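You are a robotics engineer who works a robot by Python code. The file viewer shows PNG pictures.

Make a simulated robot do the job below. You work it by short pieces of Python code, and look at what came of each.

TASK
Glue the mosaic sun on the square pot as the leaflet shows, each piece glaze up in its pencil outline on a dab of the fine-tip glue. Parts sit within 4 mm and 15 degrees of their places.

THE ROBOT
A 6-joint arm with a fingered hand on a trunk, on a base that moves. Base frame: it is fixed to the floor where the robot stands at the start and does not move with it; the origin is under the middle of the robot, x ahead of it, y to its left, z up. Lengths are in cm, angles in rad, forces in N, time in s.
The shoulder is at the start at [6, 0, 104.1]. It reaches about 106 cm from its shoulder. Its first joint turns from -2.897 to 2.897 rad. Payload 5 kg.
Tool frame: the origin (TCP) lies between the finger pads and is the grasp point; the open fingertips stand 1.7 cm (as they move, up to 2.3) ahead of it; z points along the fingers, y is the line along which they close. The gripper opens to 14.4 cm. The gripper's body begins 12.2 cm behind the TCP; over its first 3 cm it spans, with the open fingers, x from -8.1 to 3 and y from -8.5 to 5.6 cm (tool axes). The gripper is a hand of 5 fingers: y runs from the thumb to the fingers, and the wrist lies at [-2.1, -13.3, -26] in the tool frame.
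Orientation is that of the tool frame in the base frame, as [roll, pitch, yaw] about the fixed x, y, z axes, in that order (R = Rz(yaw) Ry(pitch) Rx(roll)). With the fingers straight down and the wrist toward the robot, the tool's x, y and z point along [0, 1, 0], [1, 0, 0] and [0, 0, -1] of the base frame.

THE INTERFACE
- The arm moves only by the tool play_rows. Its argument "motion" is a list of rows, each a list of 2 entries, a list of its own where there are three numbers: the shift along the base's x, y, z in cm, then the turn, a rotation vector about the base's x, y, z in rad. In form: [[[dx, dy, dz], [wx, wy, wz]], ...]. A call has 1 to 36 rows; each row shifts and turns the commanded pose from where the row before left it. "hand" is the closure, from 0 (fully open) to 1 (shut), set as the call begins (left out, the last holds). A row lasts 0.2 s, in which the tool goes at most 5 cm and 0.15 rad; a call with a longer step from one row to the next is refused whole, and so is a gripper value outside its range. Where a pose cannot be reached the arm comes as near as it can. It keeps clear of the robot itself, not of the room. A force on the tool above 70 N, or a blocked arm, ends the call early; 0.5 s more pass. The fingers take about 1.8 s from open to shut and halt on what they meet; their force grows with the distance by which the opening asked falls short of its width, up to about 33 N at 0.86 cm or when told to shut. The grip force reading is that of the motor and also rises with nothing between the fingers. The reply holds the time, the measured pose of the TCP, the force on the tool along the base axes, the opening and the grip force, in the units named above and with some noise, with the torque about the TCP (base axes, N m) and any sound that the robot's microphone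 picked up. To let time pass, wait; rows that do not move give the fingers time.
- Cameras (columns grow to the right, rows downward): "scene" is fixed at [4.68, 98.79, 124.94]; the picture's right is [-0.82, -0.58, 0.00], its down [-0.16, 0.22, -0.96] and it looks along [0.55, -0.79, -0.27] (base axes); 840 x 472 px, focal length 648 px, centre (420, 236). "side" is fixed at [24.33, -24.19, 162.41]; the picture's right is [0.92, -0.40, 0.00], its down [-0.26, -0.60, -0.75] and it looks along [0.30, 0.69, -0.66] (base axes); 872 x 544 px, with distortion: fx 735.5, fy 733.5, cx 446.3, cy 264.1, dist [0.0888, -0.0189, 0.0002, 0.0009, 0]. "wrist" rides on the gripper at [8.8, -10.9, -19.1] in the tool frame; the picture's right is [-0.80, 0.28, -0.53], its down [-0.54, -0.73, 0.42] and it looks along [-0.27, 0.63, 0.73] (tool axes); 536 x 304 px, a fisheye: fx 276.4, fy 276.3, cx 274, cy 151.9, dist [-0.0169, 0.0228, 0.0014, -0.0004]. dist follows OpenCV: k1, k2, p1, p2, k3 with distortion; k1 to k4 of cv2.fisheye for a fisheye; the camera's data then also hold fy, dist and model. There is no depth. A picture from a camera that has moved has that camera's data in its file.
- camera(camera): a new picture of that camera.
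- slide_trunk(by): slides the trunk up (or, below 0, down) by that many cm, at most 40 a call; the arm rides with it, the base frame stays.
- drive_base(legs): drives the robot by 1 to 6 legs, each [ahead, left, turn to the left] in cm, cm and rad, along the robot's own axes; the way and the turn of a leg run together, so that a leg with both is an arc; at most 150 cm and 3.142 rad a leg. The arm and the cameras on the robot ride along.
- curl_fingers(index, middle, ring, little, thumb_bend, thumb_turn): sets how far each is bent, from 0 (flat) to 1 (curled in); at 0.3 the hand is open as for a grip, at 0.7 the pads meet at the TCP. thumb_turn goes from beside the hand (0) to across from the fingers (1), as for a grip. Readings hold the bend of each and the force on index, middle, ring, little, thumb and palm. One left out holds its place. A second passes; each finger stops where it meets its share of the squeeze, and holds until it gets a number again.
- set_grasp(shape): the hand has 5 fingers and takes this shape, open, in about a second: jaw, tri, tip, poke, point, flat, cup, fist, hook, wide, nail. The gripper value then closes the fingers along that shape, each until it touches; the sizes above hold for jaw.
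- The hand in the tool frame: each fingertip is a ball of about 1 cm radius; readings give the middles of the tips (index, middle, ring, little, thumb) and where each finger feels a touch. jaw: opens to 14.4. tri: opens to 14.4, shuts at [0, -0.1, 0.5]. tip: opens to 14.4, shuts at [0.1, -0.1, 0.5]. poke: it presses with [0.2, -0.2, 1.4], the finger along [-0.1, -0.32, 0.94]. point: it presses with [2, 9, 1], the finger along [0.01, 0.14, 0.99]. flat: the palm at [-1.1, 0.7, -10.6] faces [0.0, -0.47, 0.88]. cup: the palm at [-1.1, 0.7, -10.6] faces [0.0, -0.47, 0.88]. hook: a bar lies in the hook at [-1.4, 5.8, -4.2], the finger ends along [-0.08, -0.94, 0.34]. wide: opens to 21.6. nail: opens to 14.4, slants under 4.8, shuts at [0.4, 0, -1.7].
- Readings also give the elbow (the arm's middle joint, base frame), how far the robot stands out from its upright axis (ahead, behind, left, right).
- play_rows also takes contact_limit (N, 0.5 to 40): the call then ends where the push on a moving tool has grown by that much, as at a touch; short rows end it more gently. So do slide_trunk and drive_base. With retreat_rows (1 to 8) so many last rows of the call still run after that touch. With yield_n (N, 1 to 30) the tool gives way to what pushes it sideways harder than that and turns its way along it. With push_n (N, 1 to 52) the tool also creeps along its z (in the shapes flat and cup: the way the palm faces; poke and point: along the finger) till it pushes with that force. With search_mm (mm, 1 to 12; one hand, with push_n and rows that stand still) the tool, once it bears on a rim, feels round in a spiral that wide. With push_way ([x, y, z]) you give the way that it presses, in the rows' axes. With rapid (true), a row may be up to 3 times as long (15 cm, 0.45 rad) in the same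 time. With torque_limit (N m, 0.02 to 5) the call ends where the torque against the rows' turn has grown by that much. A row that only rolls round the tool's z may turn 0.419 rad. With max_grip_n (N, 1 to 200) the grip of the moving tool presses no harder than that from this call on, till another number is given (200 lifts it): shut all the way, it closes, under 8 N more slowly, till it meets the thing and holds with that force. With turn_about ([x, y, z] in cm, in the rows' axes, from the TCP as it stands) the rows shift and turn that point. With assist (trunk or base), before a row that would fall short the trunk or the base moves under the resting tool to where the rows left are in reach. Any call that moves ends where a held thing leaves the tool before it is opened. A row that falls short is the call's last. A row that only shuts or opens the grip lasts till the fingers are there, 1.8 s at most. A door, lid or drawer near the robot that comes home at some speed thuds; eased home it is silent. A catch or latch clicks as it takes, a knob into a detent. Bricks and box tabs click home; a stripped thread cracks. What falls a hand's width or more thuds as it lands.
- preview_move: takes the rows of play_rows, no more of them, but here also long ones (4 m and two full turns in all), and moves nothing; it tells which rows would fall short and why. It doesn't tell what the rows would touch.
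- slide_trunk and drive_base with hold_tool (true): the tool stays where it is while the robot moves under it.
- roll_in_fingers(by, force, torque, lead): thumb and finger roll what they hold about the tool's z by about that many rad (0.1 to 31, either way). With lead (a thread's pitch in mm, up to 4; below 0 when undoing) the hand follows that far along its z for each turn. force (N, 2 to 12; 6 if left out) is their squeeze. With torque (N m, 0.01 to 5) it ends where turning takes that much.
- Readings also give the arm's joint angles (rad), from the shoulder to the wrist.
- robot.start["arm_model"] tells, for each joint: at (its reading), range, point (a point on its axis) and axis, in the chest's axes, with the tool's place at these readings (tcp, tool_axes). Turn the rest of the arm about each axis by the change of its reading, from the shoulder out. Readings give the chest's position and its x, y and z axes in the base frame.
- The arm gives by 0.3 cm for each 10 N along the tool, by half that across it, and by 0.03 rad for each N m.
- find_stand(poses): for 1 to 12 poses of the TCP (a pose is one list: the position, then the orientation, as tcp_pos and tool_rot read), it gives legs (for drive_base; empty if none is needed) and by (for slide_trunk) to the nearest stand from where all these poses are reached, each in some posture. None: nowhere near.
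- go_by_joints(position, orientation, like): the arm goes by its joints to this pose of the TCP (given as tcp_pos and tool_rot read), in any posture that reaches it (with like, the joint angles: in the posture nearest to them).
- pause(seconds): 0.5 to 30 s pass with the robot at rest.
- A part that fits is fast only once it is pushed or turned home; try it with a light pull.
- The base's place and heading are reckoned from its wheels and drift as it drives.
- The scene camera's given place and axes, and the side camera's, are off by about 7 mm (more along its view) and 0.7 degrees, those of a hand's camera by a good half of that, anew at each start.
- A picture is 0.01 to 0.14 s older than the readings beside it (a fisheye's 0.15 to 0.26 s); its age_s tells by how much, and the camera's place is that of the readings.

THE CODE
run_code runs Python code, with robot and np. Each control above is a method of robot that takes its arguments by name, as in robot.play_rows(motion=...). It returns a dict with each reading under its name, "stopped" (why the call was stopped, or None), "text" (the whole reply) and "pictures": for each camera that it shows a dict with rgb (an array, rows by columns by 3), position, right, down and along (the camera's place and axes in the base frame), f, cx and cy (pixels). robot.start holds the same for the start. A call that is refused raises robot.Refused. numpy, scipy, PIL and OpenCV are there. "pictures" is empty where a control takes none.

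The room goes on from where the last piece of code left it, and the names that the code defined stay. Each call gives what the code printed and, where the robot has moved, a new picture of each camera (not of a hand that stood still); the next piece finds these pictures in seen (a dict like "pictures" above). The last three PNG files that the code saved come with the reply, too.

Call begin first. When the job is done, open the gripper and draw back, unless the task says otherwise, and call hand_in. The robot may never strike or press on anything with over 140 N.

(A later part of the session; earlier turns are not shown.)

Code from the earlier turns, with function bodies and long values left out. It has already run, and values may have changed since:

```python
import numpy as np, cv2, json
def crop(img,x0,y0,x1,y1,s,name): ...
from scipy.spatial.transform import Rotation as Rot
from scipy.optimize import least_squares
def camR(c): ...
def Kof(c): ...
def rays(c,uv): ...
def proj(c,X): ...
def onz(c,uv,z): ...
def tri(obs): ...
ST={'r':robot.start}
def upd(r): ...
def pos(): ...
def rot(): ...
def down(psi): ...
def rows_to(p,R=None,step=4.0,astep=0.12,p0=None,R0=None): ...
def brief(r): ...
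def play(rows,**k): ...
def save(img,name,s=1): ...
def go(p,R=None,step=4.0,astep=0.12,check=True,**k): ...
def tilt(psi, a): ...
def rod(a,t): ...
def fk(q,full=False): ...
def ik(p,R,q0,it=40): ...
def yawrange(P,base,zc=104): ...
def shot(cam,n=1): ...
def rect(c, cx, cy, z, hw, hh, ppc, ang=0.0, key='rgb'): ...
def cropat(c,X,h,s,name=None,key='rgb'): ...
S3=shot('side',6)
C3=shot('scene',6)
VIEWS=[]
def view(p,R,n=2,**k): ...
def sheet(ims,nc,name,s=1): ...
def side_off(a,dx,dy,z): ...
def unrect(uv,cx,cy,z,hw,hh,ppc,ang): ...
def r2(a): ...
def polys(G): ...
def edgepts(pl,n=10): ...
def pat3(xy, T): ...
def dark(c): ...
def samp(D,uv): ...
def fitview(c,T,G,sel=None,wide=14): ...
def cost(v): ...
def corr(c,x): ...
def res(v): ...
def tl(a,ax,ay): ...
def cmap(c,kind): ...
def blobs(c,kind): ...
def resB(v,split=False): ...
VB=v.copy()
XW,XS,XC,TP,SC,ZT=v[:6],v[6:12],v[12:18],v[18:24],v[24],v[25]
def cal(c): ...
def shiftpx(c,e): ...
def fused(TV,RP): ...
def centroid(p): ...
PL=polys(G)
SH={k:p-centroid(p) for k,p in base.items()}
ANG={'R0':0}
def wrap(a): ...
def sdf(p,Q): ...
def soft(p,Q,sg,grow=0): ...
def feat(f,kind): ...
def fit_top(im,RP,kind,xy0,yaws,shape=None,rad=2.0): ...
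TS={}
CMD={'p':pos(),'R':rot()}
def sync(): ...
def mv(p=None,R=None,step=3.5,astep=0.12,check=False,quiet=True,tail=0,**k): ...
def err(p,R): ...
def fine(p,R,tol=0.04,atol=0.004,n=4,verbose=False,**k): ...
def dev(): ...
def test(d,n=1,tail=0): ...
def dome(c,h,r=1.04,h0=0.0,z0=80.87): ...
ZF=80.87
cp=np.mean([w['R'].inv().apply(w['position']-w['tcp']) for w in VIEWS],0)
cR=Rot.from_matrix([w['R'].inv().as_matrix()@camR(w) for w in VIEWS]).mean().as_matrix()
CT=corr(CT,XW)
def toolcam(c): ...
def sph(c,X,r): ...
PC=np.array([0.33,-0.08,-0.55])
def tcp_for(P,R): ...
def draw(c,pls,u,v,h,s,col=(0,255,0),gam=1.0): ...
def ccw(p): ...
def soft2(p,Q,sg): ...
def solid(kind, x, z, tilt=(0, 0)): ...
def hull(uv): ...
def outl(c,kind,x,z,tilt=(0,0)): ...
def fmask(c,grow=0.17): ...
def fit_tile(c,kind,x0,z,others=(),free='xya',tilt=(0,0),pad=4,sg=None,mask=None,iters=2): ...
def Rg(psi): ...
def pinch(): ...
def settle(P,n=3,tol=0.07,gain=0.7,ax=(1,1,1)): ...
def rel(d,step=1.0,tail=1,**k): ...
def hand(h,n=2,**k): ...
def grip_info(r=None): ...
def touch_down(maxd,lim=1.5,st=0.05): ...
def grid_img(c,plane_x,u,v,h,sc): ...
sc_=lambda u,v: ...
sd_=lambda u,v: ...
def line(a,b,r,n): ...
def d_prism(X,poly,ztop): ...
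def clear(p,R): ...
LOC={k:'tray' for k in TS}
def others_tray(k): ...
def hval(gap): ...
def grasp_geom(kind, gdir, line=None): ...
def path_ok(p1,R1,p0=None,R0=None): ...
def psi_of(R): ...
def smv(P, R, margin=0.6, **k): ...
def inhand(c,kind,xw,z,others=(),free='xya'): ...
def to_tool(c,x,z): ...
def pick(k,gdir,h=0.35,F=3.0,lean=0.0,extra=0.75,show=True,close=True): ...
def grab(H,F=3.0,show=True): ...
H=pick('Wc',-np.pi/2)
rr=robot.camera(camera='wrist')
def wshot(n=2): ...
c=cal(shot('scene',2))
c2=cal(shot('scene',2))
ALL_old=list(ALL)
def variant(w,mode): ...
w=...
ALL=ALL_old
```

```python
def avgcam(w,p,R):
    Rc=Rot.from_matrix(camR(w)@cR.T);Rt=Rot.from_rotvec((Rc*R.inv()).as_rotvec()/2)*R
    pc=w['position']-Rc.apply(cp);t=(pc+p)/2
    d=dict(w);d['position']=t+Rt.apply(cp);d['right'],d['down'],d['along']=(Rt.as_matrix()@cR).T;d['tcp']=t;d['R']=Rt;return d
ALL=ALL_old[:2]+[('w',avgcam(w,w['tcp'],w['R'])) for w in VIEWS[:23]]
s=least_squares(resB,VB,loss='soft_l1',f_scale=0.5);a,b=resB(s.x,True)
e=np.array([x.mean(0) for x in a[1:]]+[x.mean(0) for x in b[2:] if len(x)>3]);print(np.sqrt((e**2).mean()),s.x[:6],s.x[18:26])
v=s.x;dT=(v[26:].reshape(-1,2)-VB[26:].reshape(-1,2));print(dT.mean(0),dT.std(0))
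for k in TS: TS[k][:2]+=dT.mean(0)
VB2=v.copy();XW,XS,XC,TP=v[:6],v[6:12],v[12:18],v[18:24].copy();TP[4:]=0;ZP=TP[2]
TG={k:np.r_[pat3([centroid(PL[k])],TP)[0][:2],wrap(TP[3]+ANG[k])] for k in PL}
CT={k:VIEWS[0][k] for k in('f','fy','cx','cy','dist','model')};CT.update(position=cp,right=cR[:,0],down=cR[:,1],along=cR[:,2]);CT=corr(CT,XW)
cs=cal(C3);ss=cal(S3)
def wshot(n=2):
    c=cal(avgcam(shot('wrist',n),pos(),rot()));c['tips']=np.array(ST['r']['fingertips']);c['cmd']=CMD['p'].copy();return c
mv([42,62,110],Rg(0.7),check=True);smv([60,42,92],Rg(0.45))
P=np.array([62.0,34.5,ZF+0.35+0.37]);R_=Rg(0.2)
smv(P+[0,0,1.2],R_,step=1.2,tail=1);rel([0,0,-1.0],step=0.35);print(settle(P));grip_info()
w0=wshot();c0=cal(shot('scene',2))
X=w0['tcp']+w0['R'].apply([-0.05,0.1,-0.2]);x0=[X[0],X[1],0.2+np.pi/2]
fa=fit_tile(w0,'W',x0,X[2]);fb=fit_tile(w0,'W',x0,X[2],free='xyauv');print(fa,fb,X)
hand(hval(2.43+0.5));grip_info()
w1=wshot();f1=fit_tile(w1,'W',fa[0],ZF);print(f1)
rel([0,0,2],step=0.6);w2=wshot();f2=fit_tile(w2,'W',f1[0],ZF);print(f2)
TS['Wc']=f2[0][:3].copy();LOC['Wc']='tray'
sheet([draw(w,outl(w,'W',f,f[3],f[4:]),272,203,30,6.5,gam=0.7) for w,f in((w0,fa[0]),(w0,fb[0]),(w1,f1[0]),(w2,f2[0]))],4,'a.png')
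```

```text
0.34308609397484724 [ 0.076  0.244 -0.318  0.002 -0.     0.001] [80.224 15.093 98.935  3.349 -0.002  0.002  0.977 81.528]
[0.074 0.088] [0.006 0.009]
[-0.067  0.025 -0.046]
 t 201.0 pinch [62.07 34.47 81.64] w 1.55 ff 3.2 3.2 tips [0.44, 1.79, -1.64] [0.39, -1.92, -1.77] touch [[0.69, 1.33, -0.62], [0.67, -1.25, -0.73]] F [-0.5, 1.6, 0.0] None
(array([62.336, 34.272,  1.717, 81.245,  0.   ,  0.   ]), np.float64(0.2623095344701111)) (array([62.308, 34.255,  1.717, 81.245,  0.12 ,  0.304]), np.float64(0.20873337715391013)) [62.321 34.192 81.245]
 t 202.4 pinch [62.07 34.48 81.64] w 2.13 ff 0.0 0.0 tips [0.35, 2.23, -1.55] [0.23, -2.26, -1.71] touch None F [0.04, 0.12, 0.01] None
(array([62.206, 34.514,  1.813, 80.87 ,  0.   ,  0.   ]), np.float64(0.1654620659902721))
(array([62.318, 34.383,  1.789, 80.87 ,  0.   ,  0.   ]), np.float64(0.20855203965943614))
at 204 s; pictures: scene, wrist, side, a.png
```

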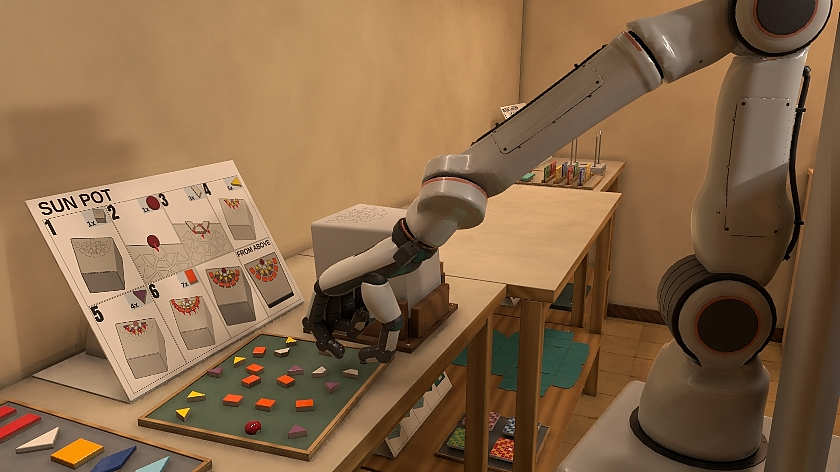

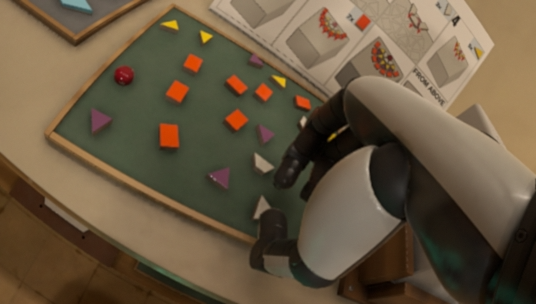

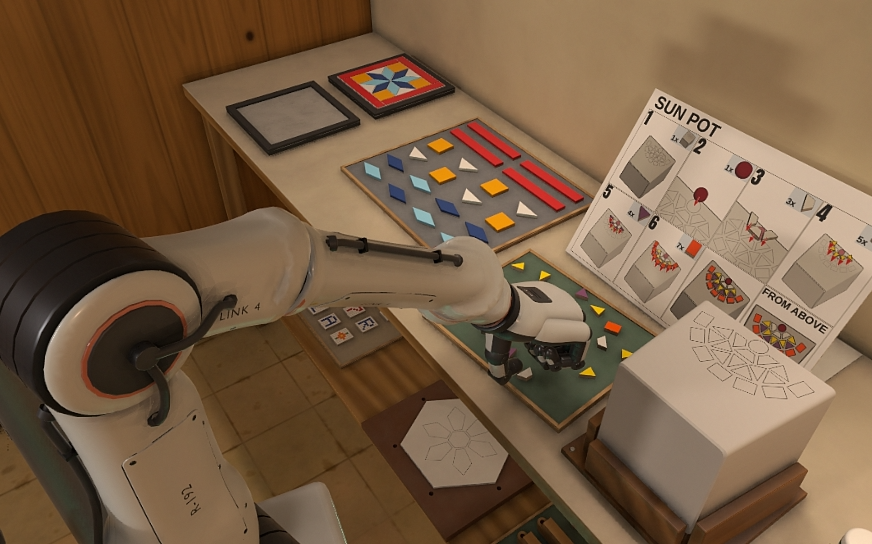

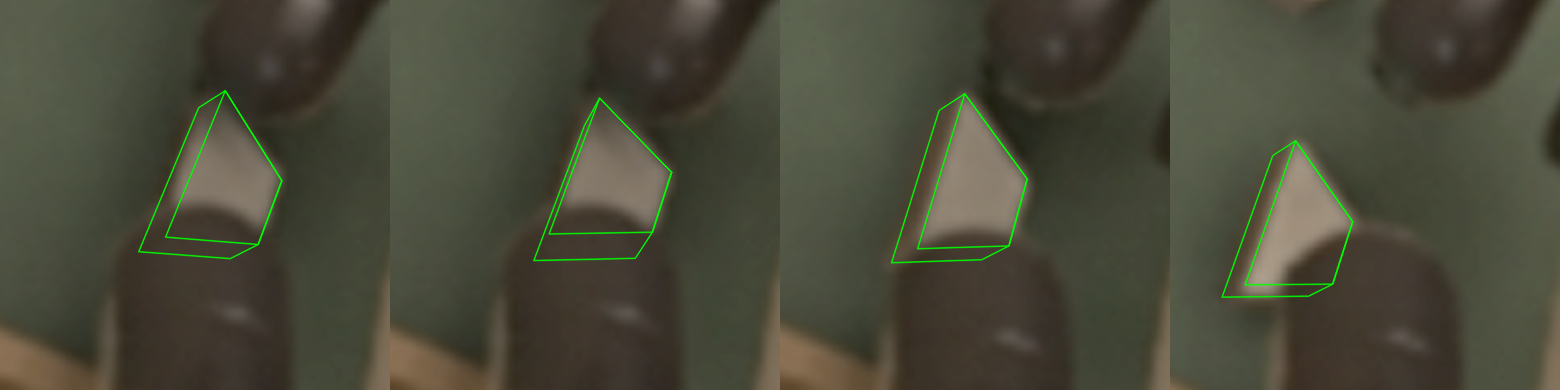

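```python
smv([60,36,104],Rg(0.2));mv([66,-8,106],down(0.1),check=True)
r=upd(robot.set_grasp(shape='tri'));print(r['fingertips'])
r=hand(0.62,n=3);print(r['width'],r['fingertips'])
GV=[]
for p,a in(([73,-14,99],0.1),([69,-9,101],-0.7),([81,-14,99],0.9),([76,-15,92],0.2)):
    mv(p,down(a),check=True,tail=2);GV.append(wshot())
g0=np.array([77.3,-5.5,88])
sheet([draw(w,[],*proj(w,g0)[0],65,5.5) for w in GV],2,'a.png');print([proj(w,g0)[0] for w in GV])
```

```text
[[1.21, 7.78, 0.51], [-1.27, 7.45, 0.5], [-3.47, -1.02, -7.82], [-5.15, -1.23, -8.81], [0.05, -8.13, 0.45]]
5.49 [[1.19, 3.64, 0.56], [-1.23, 3.82, 0.56], [-3.53, -1.02, -7.82], [-5.15, -1.23, -8.81], [0.03, -3.97, 0.43]]
[array([182.561, 159.204]), array([173.663, 175.368]), array([177.701, 162.391]), array([182.156, 139.483])]
at 220 s; pictures: scene, wrist, side, a.png
```

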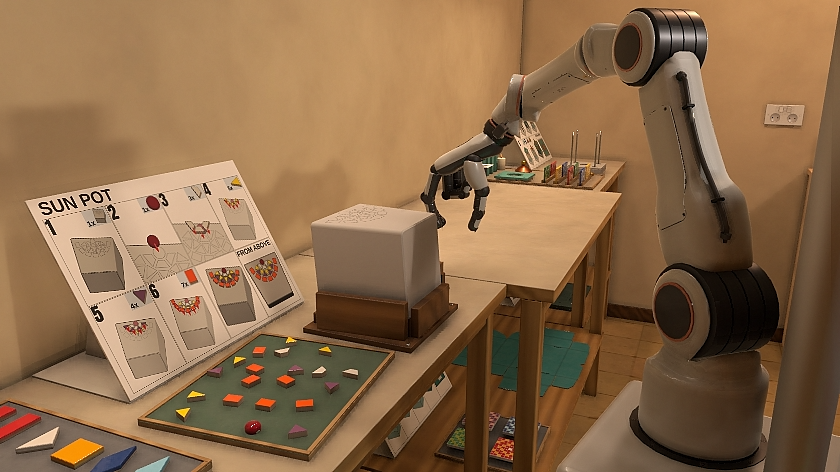

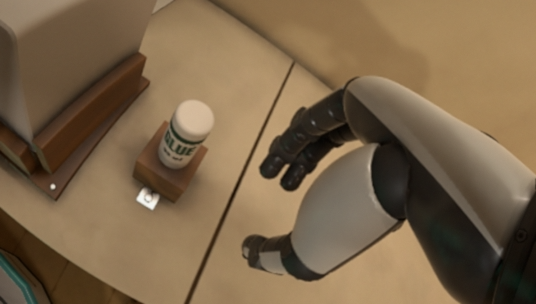

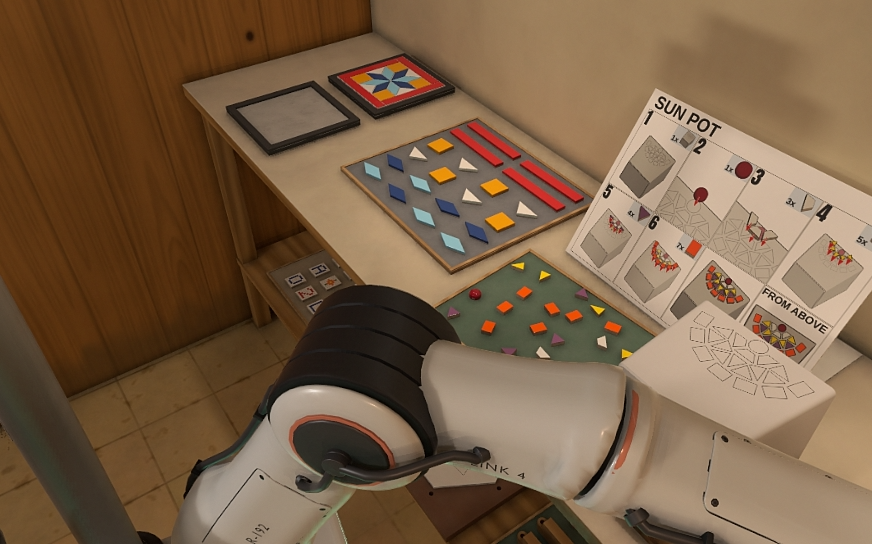

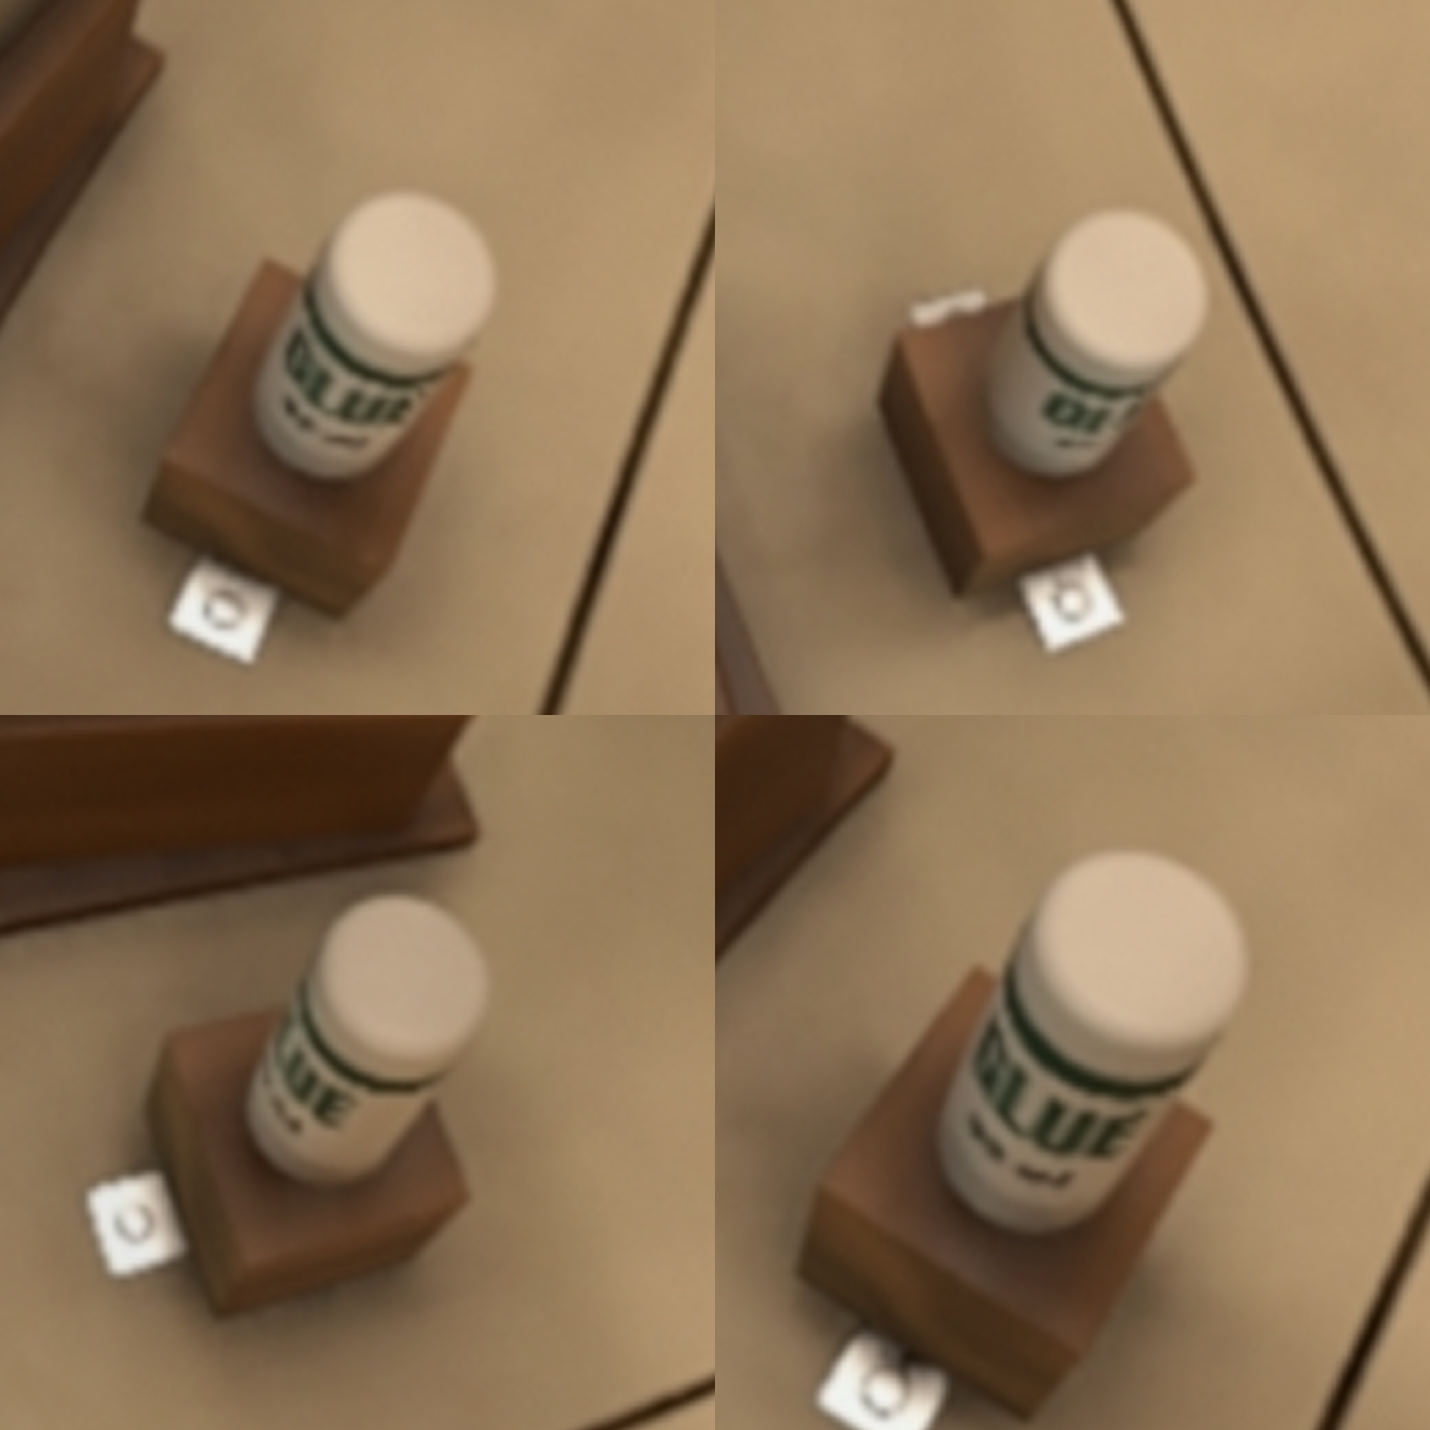

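```python
def gp(i,u,v):
    c=proj(GV[i],g0)[0];return (GV[i],(c[0]+((u-715*(i%2))-357.5)/5.5,c[1]+((v-715*(i//2))-357.5)/5.5))
top=tri([gp(0,410,272),gp(1,1125,288),gp(2,402,975),gp(3,1139,945)]);print('top',top)
A=tri([gp(0,162,460),gp(1,988,552),gp(2,168,1035),gp(3,820,1188)]);print(A)
B=tri([gp(0,386,570),gp(1,1196,478),gp(2,238,1268),gp(3,1083,1352)]);print(B)
C=tri([gp(0,472,368),gp(2,470,1197),gp(3,1215,1122)]);print(C)
D=tri([gp(0,268,258),gp(1,900,333),gp(3,980,965)]);print(D)
print((A[0]+B[0]+C[0]+D[0])/4)
GT=top[0]
def ring(c,o,r,n=32):
    t=np.linspace(0,2*np.pi,n,endpoint=False);return proj(c,np.array(o)+np.c_[r*np.cos(t),r*np.sin(t),0*t])
sheet([draw(w,[ring(w,GT-[0,0,.2],1.6),ring(w,np.r_[GT[:2],85.3],1.6)],*proj(w,g0)[0],65,5.5) for w in GV],2,'a.png')
```

```text
top (array([77.015, -5.456, 92.646]), [[-0.1, 0.0], [0.0, 0.4], [0.0, 0.4], [0.2, -0.8]])
(array([73.584, -3.261, 85.12 ]), [[0.1, -0.2], [0.1, 0.8], [-0.1, 0.6], [0.2, -1.1]])
(array([74.692, -8.929, 85.259]), [[-0.3, 0.5], [0.3, 0.6], [1.2, -0.4], [-0.1, -0.1]])
(array([80.44 , -7.77 , 85.346]), [[-0.2, 0.3], [-0.1, 0.2], [0.3, -0.6]])
(array([79.368, -2.065, 85.129]), [[-0.3, 0.3], [0.1, -0.3], [0.1, -0.2]])
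[77.021 -5.506 85.213]
at 220 s; pictures: a.png
```

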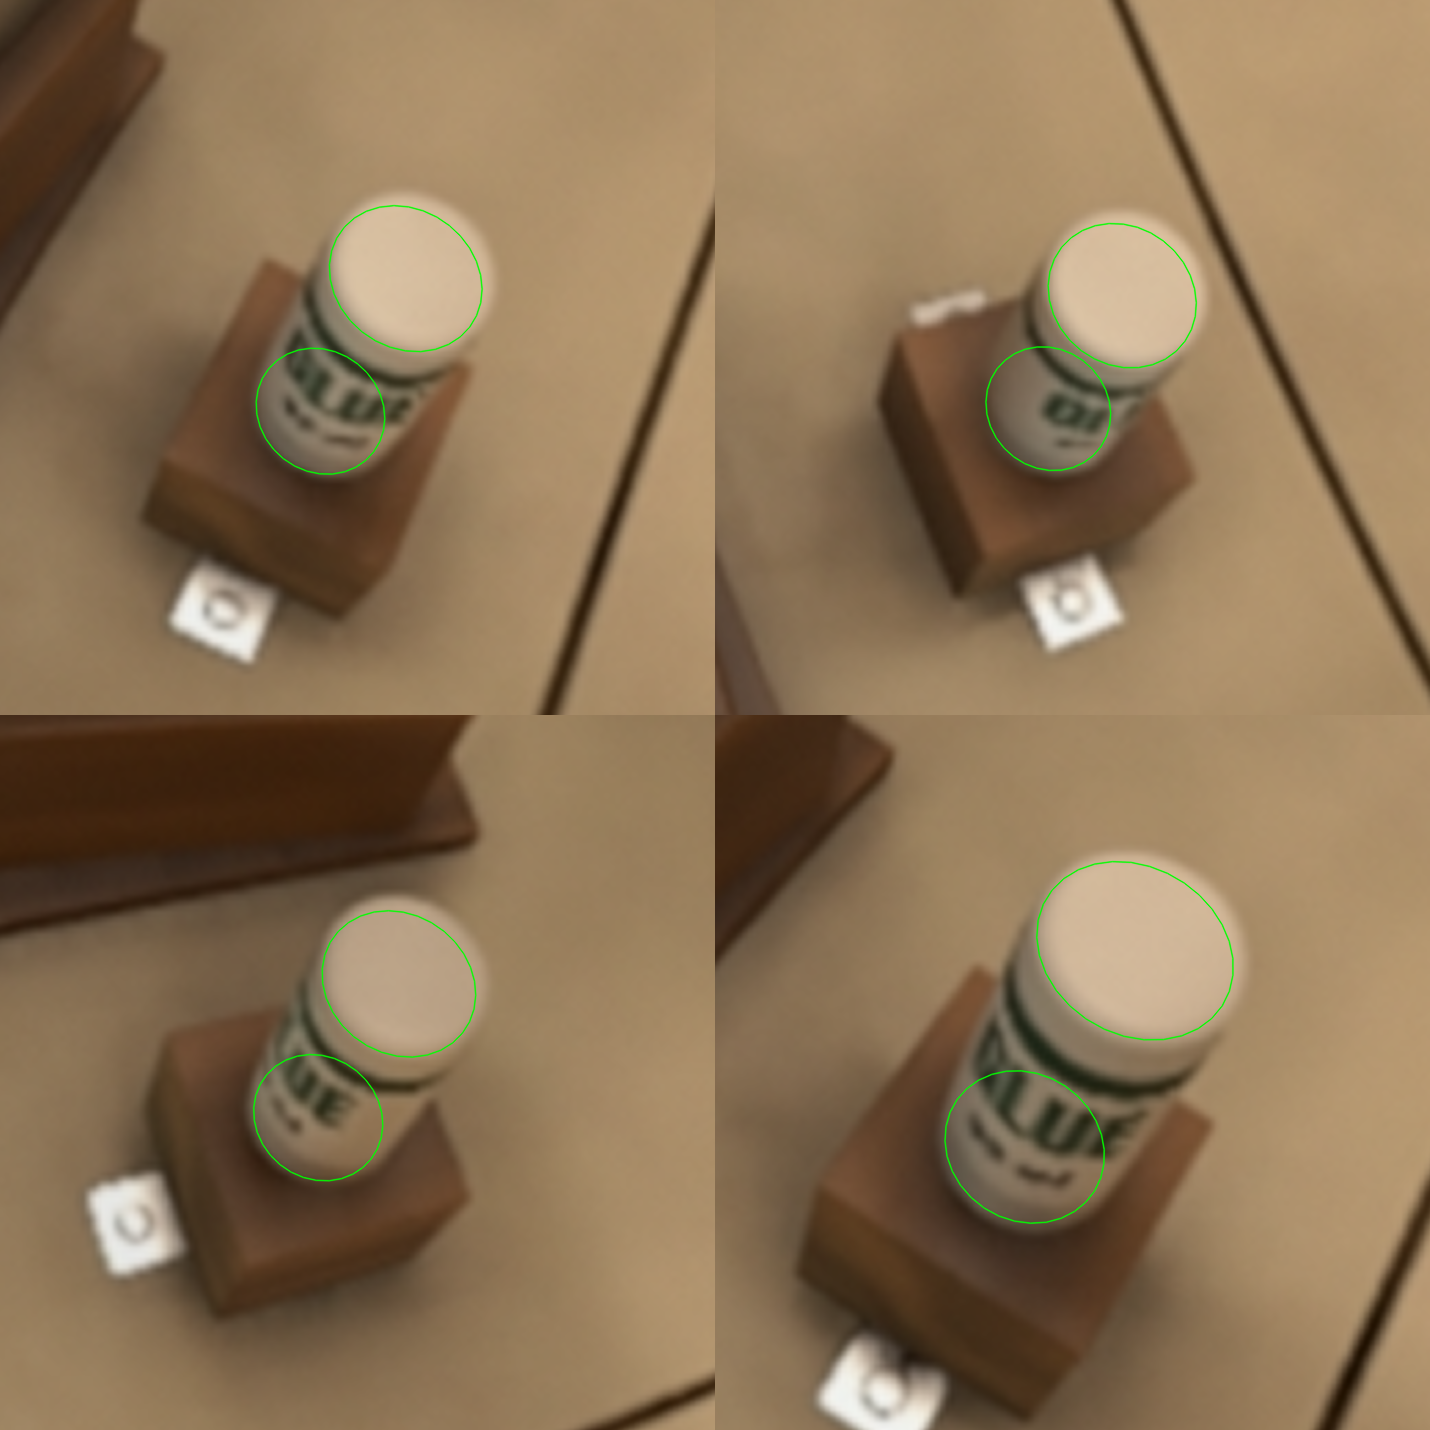

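```python
GB=np.array([77.02,-5.48]);RB=down(0.15)
def settle_tcp(P,n=3,tol=0.08,gain=0.7):
    for i in range(n):
        e=np.array(P)-pos()
        if np.abs(e).max()<tol: break
        mv(CMD['p']+gain*e,tail=1)
    return np.array(P)-pos()
mv([76,-15,97],RB,check=True);mv(np.r_[GB,96],RB,step=2,tail=1);print(settle_tcp(np.r_[GB,96]))
rel([0,0,-6.0],step=1.0);print(settle_tcp(np.r_[GB,90.0]));print(ST['r']['finger forces'])
w0=wshot()
r=hand(1.0,n=4,max_grip_n=4);print(r['text']);GP=pos();
w1=wshot()
rel([0,0,1.5],step=0.4,tail=3);print(ST['r']['mean force'],ST['r']['finger forces'],ST['r']['width'])
rel([0,0,6.5],step=0.8,tail=3);print(ST['r']['mean force'],ST['r']['finger forces'],ST['r']['width'])
w2=wshot()
sheet([draw(w,[],250,215,70,3.7,gam=0.8) for w in(w0,w1,w2)],3,'a.png')
```

```text
[ 0.08 -0.02  0.05]
[-0.02  0.04 -0.02]
[0.0, 0.1, 0.0, 0.0, 0.0, 0.0]
clock: 229.9
tcp_pos: [76.98, -5.49, 90.12]
tool_rot: [-3.137, -0.005, 1.726]
force: [1.6, -0.2, -0.5]
mean force: [0.31, -0.06, -0.04]
ft_torque: [0.03, -0.08, -0.04]
width: 2.81
finger_force: 3.7
shape: tri
bend: [0.63, 0.63, 0.99, 1.0, 0.61, 1.0]
finger forces: [2.5, 1.7, 0.0, 0.0, 2.9, 0.1]
fingertips: [[1.26, 2.32, 0.56], [-1.25, 2.2, 0.61], [-3.58, -0.92, -8.76], [-5.17, -1.01, -9.52], [0.07, -2.77, 0.42]]
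touch: [[0.9, 1.52, 0.58], [-0.98, 1.51, 0.63], -, -, [-0.13, -1.84, 0.43]]
joint angles: [0.492, 0.227, 0.0, 1.747, 0.367, 0.834, -1.222]
elbow: [28.99, 8.37, 128.75]
joints allow a turn about the tool's z of: [0.349, -1.396]
trunk travel left (down, up): [-36.0, 23.0]
robot x, y, heading: [13.08, 14.18, -0.006]
stands out: [72.0, 31.9, 31.9, 31.9]
chest position: [13.19, 14.32, 94.96]
chest axes: [[1.0, 0.0004, -0.001], [-0.0004, 1.0, 0.0002], [0.001, -0.0002, 1.0]]
[-0.18, 0.03, -0.59] [2.6, 1.3, 0.0, 0.1, 3.7, 0.1] 2.84
[0.15, 0.23, -0.15] [2.5, 1.3, 0.1, 0.1, 3.7, 0.1] 2.84
at 234 s; pictures: scene, wrist, side, a.png
```

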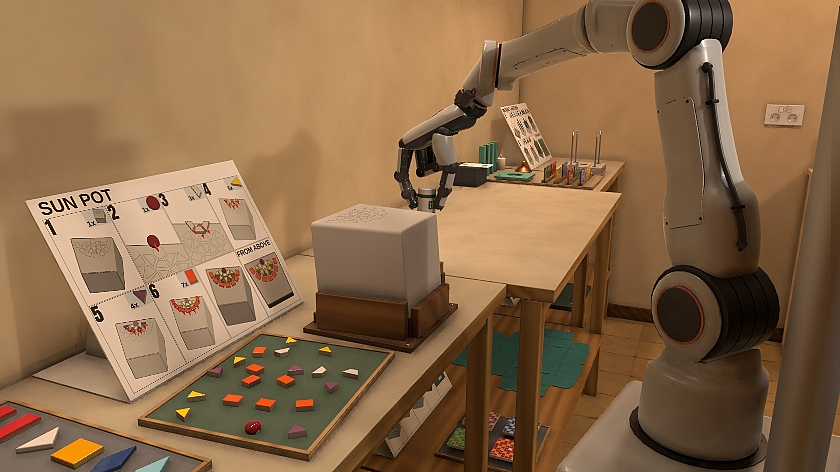

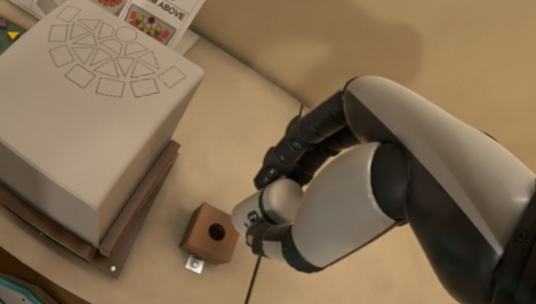

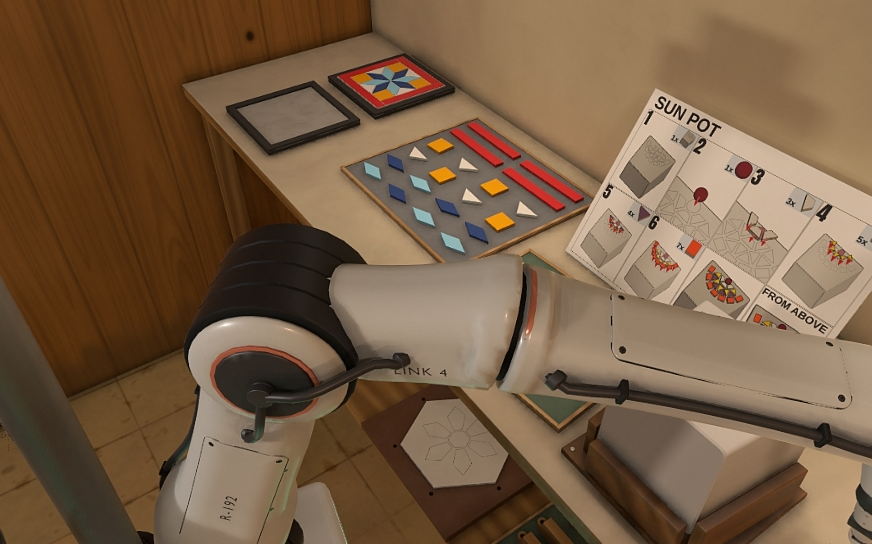

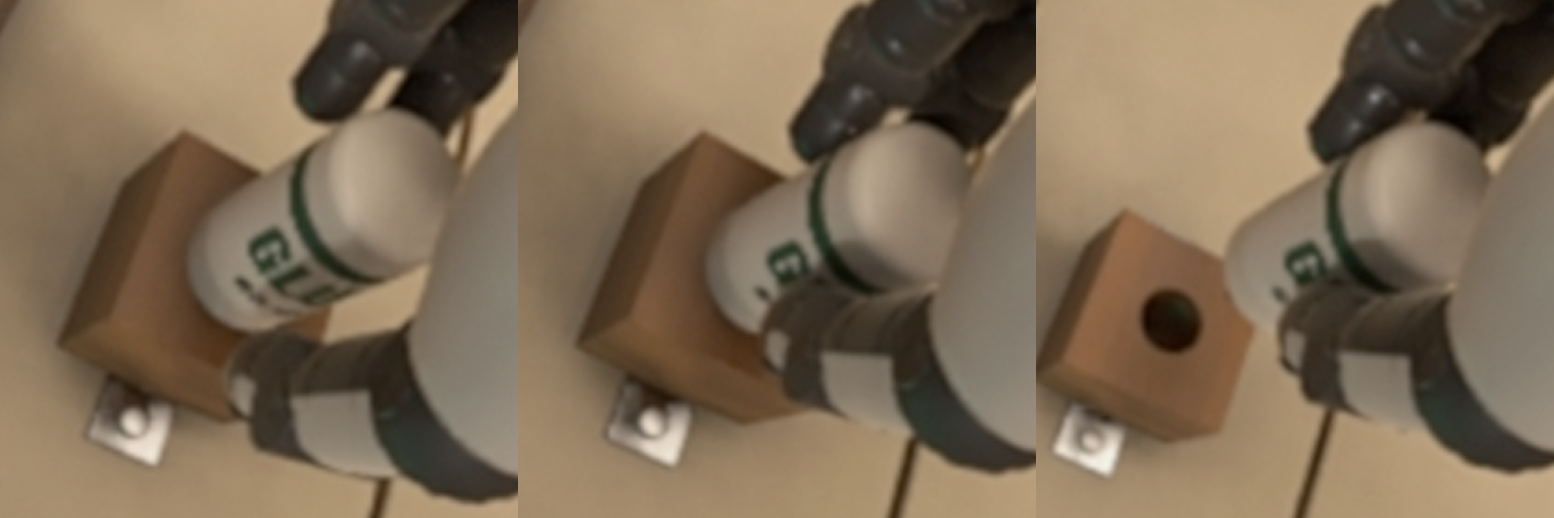

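```python
mv(np.r_[GB,111],RB,step=2,check=True)
mv([70,2,111],down(-0.2),step=2,check=True,tail=3)
r=ST['r'];print(r['finger forces'],r['touch'],r['width'])
c=cal(shot('scene',3));s=cal(shot('side',3));w=wshot()
X=pos()+[0,0,-5]
sheet([draw(c,[],*proj(c,X)[0],50,7.5,gam=0.8),draw(s,[],*proj(s,X)[0],50,7.5,gam=0.8)],2,'a.png')
print(proj(c,X),proj(s,X),pos())
```

```text
[2.6, 1.4, 0.0, 0.1, 3.8, 0.1] [[0.83, 1.54, 0.55], [-0.92, 1.48, 0.56], None, None, [0.02, -1.76, 0.42]] 2.83
[[435.011 168.245]] [[792.807 425.549]] [ 70.13   1.75 111.07]
at 238 s; pictures: scene, wrist, side, a.png
```

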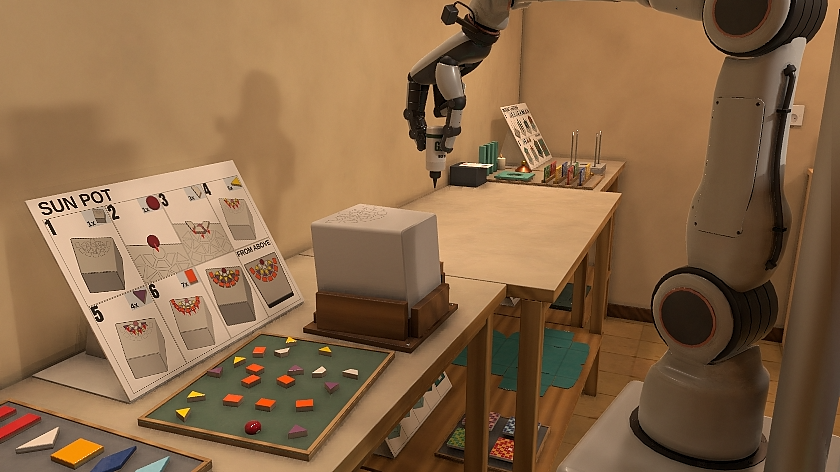

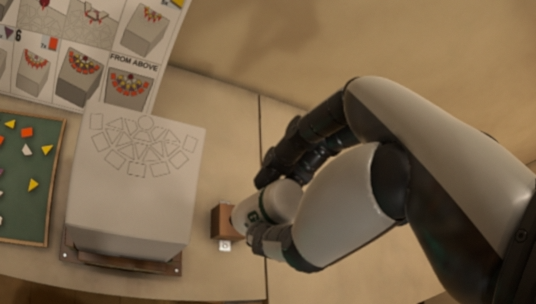

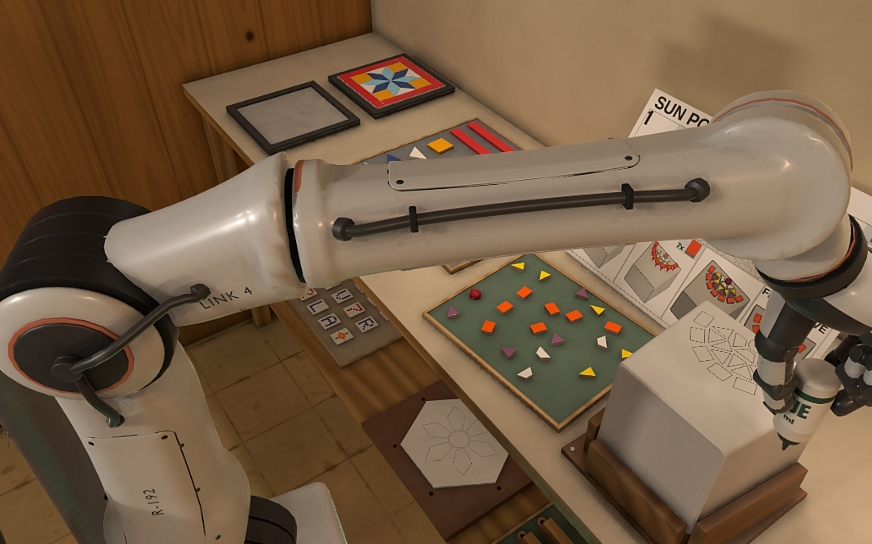

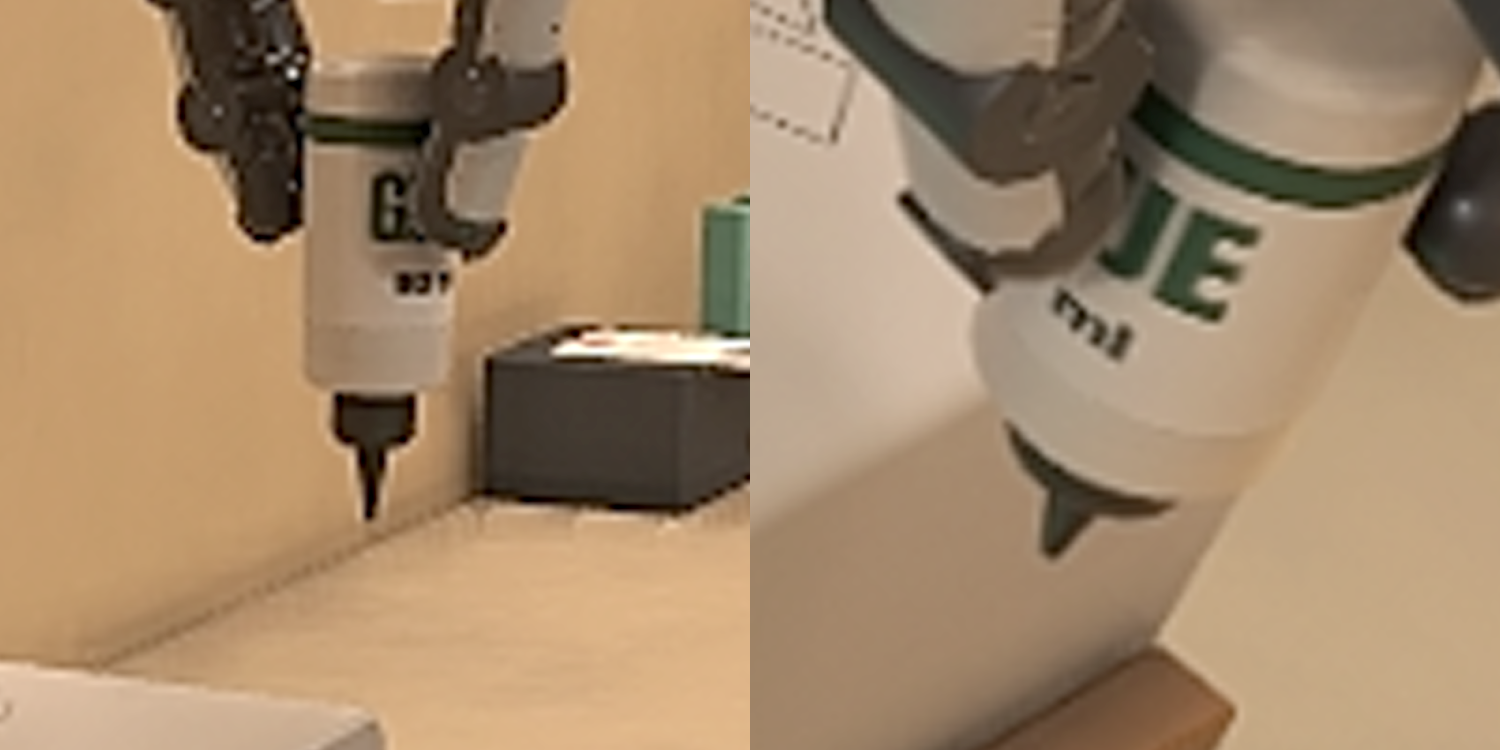

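```python
def px(c,X,h,sc,u,v):
    q=proj(c,X)[0];return (c,(q[0]+(u-h*sc)/sc,q[1]+(v-h*sc)/sc))
T1,e=tri([px(c,X,50,7.5,370,522),px(s,X,50,7.5,301,552)]);print(T1,e)
TIP=w['R'].inv().apply(T1-w['tcp']);print('tip in tool',TIP)
RD=down(-0.2)
def tip(): return pos()+rot().apply(TIP)
P=np.r_[TG['R0'][:2],ZP+2.0]
mv(P+[0,0,2]-RD.apply(TIP),RD,step=2,check=True);mv(P-RD.apply(TIP),step=0.7,tail=3);print(tip()-P)
c=cal(shot('scene',3));s=cal(shot('side',3));w=wshot()
X=w['tcp']+w['R'].apply(TIP)
def mark(c,X,r=0.15): return ring(c,X,r,12)
def pat_lines(c,keys=None): return [proj(c,pat3(p,TP)) for k,p in PL.items() if keys is None or k in keys]
sheet([draw(c,[mark(c,X)]+pat_lines(c,['R0','O0','O6','O3']),*proj(c,X)[0],30,12.5,gam=0.8),draw(s,[mark(s,X)]+pat_lines(s,['R0']),*proj(s,X)[0],30,12.5,gam=0.8)],2,'a.png')
```

```text
[ 70.259   1.676 102.445] [[-0.0, -0.0], [-0.0, 0.0]]
tip in tool [-0.054  0.199  8.605]
[ 0.135 -0.247  0.099]
at 241 s; pictures: scene, wrist, side, a.png
```

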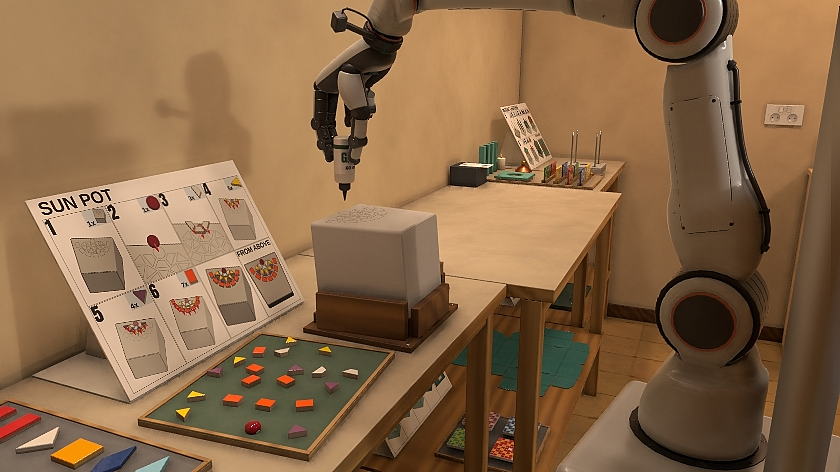

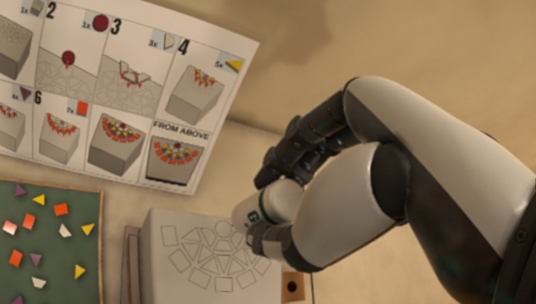

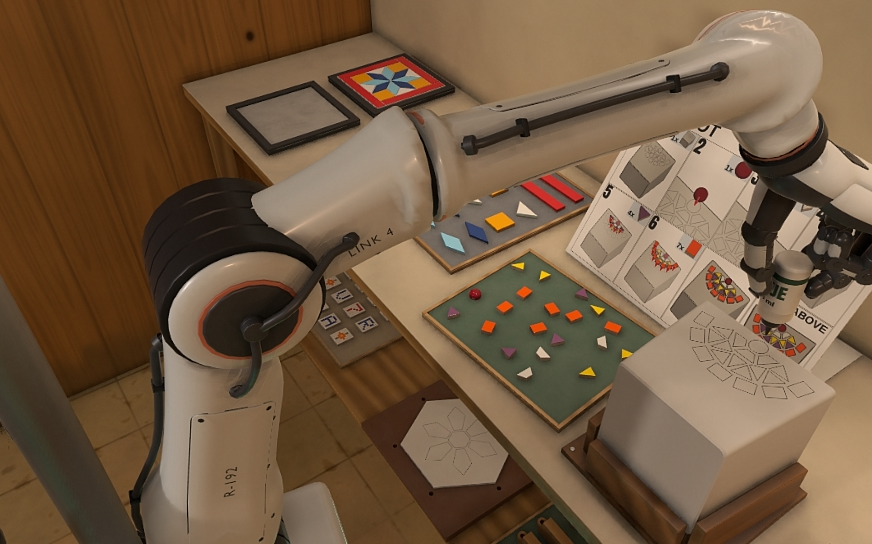

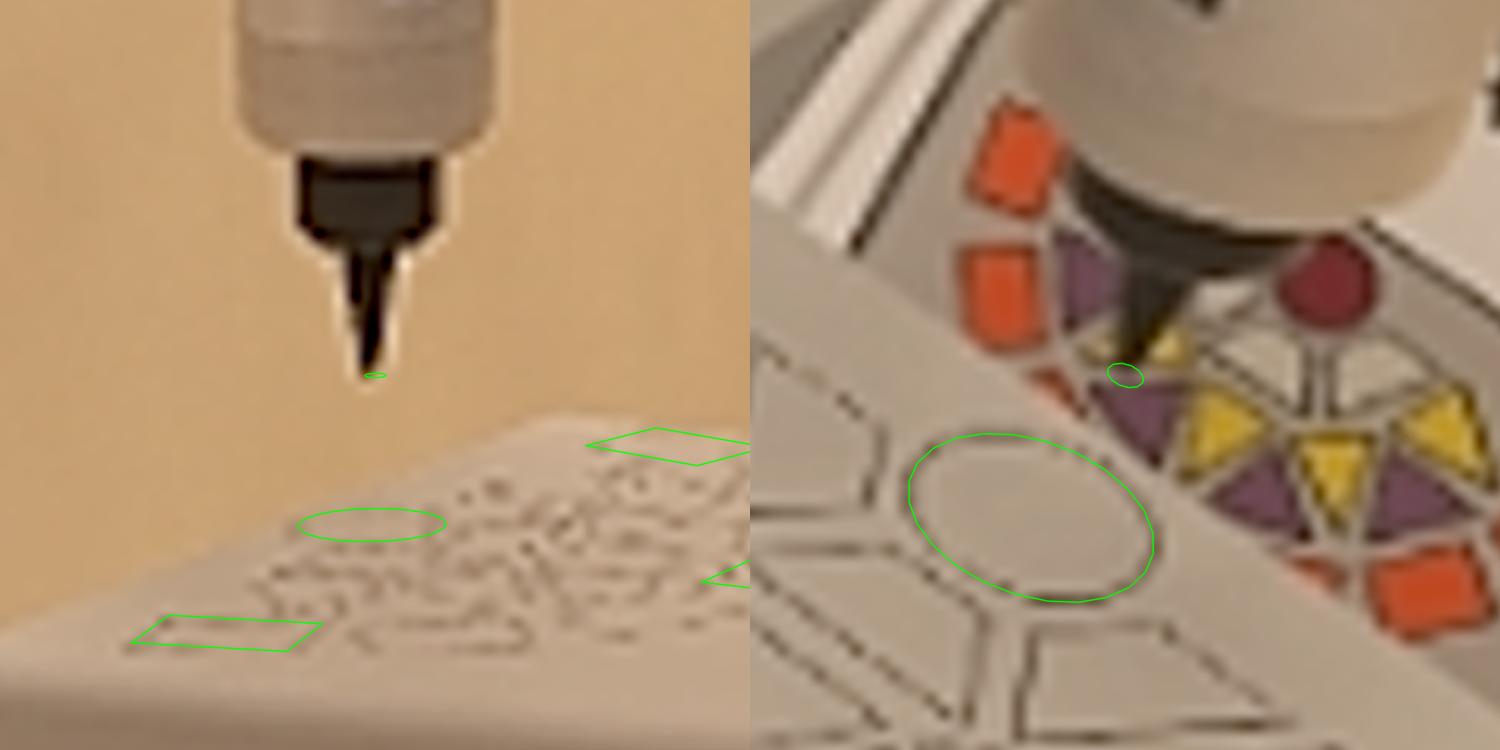

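```python
def settle_tip(P,n=3,tol=0.08,gain=0.7):
    for i in range(n):
        e=np.array(P)-tip()
        if np.abs(e).max()<tol: break
        mv(CMD['p']+gain*e,tail=1)
    return np.array(P)-tip()
P=np.r_[TG['R0'][:2],ZP+0.3]
rel(P-tip()+[0,0,0.3],step=0.4);print(settle_tip(P))
ims=[]
def look(P,h=16,sc=12):
    c=cal(shot('scene',2));s=cal(shot('side',2))
    return [draw(c,[],*proj(c,P)[0],h,sc),draw(s,[],*proj(s,P)[0],h,sc)]
ims+=look(P)
for F in (6,8,10):
    r=hand(1.0,n=4,max_grip_n=F);print(F,r['clock'],r['finger forces'],r['width'],r['finger_force'],r['mean force'],[l for l in r['text'].split('\n') if 'sound' in l or 'heard' in l])
    r=hand(1.0,n=1,max_grip_n=4);print('   ',r['clock'],r['finger forces'],r['width'])
    ims+=look(P)
sheet(ims[0::2]+ims[1::2],4,'a.png')
```

```text
[-0.004  0.038 -0.019]
6 244.0 [3.5, 2.4, 0.0, 0.1, 5.5, 0.1] 2.83 6.0 [0.04, -0.18, -0.71] []
    244.7 [3.2, 2.3, 0.1, 0.0, 4.5, 0.1] 2.78
8 245.6 [4.3, 3.8, 0.0, 0.1, 7.3, 0.1] 2.66 7.8 [-0.07, 0.03, -0.81] []
    246.3 [2.8, 2.7, 0.0, 0.0, 5.3, 0.0] 2.62
10 247.2 [5.2, 5.3, 0.0, 0.1, 9.9, 0.0] 2.42 10.4 [0.16, 0.06, -0.88] []
    247.9 [3.9, 3.5, 0.0, 0.1, 6.7, 0.1] 2.63
at 248 s; pictures: scene, wrist, side, a.png
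```

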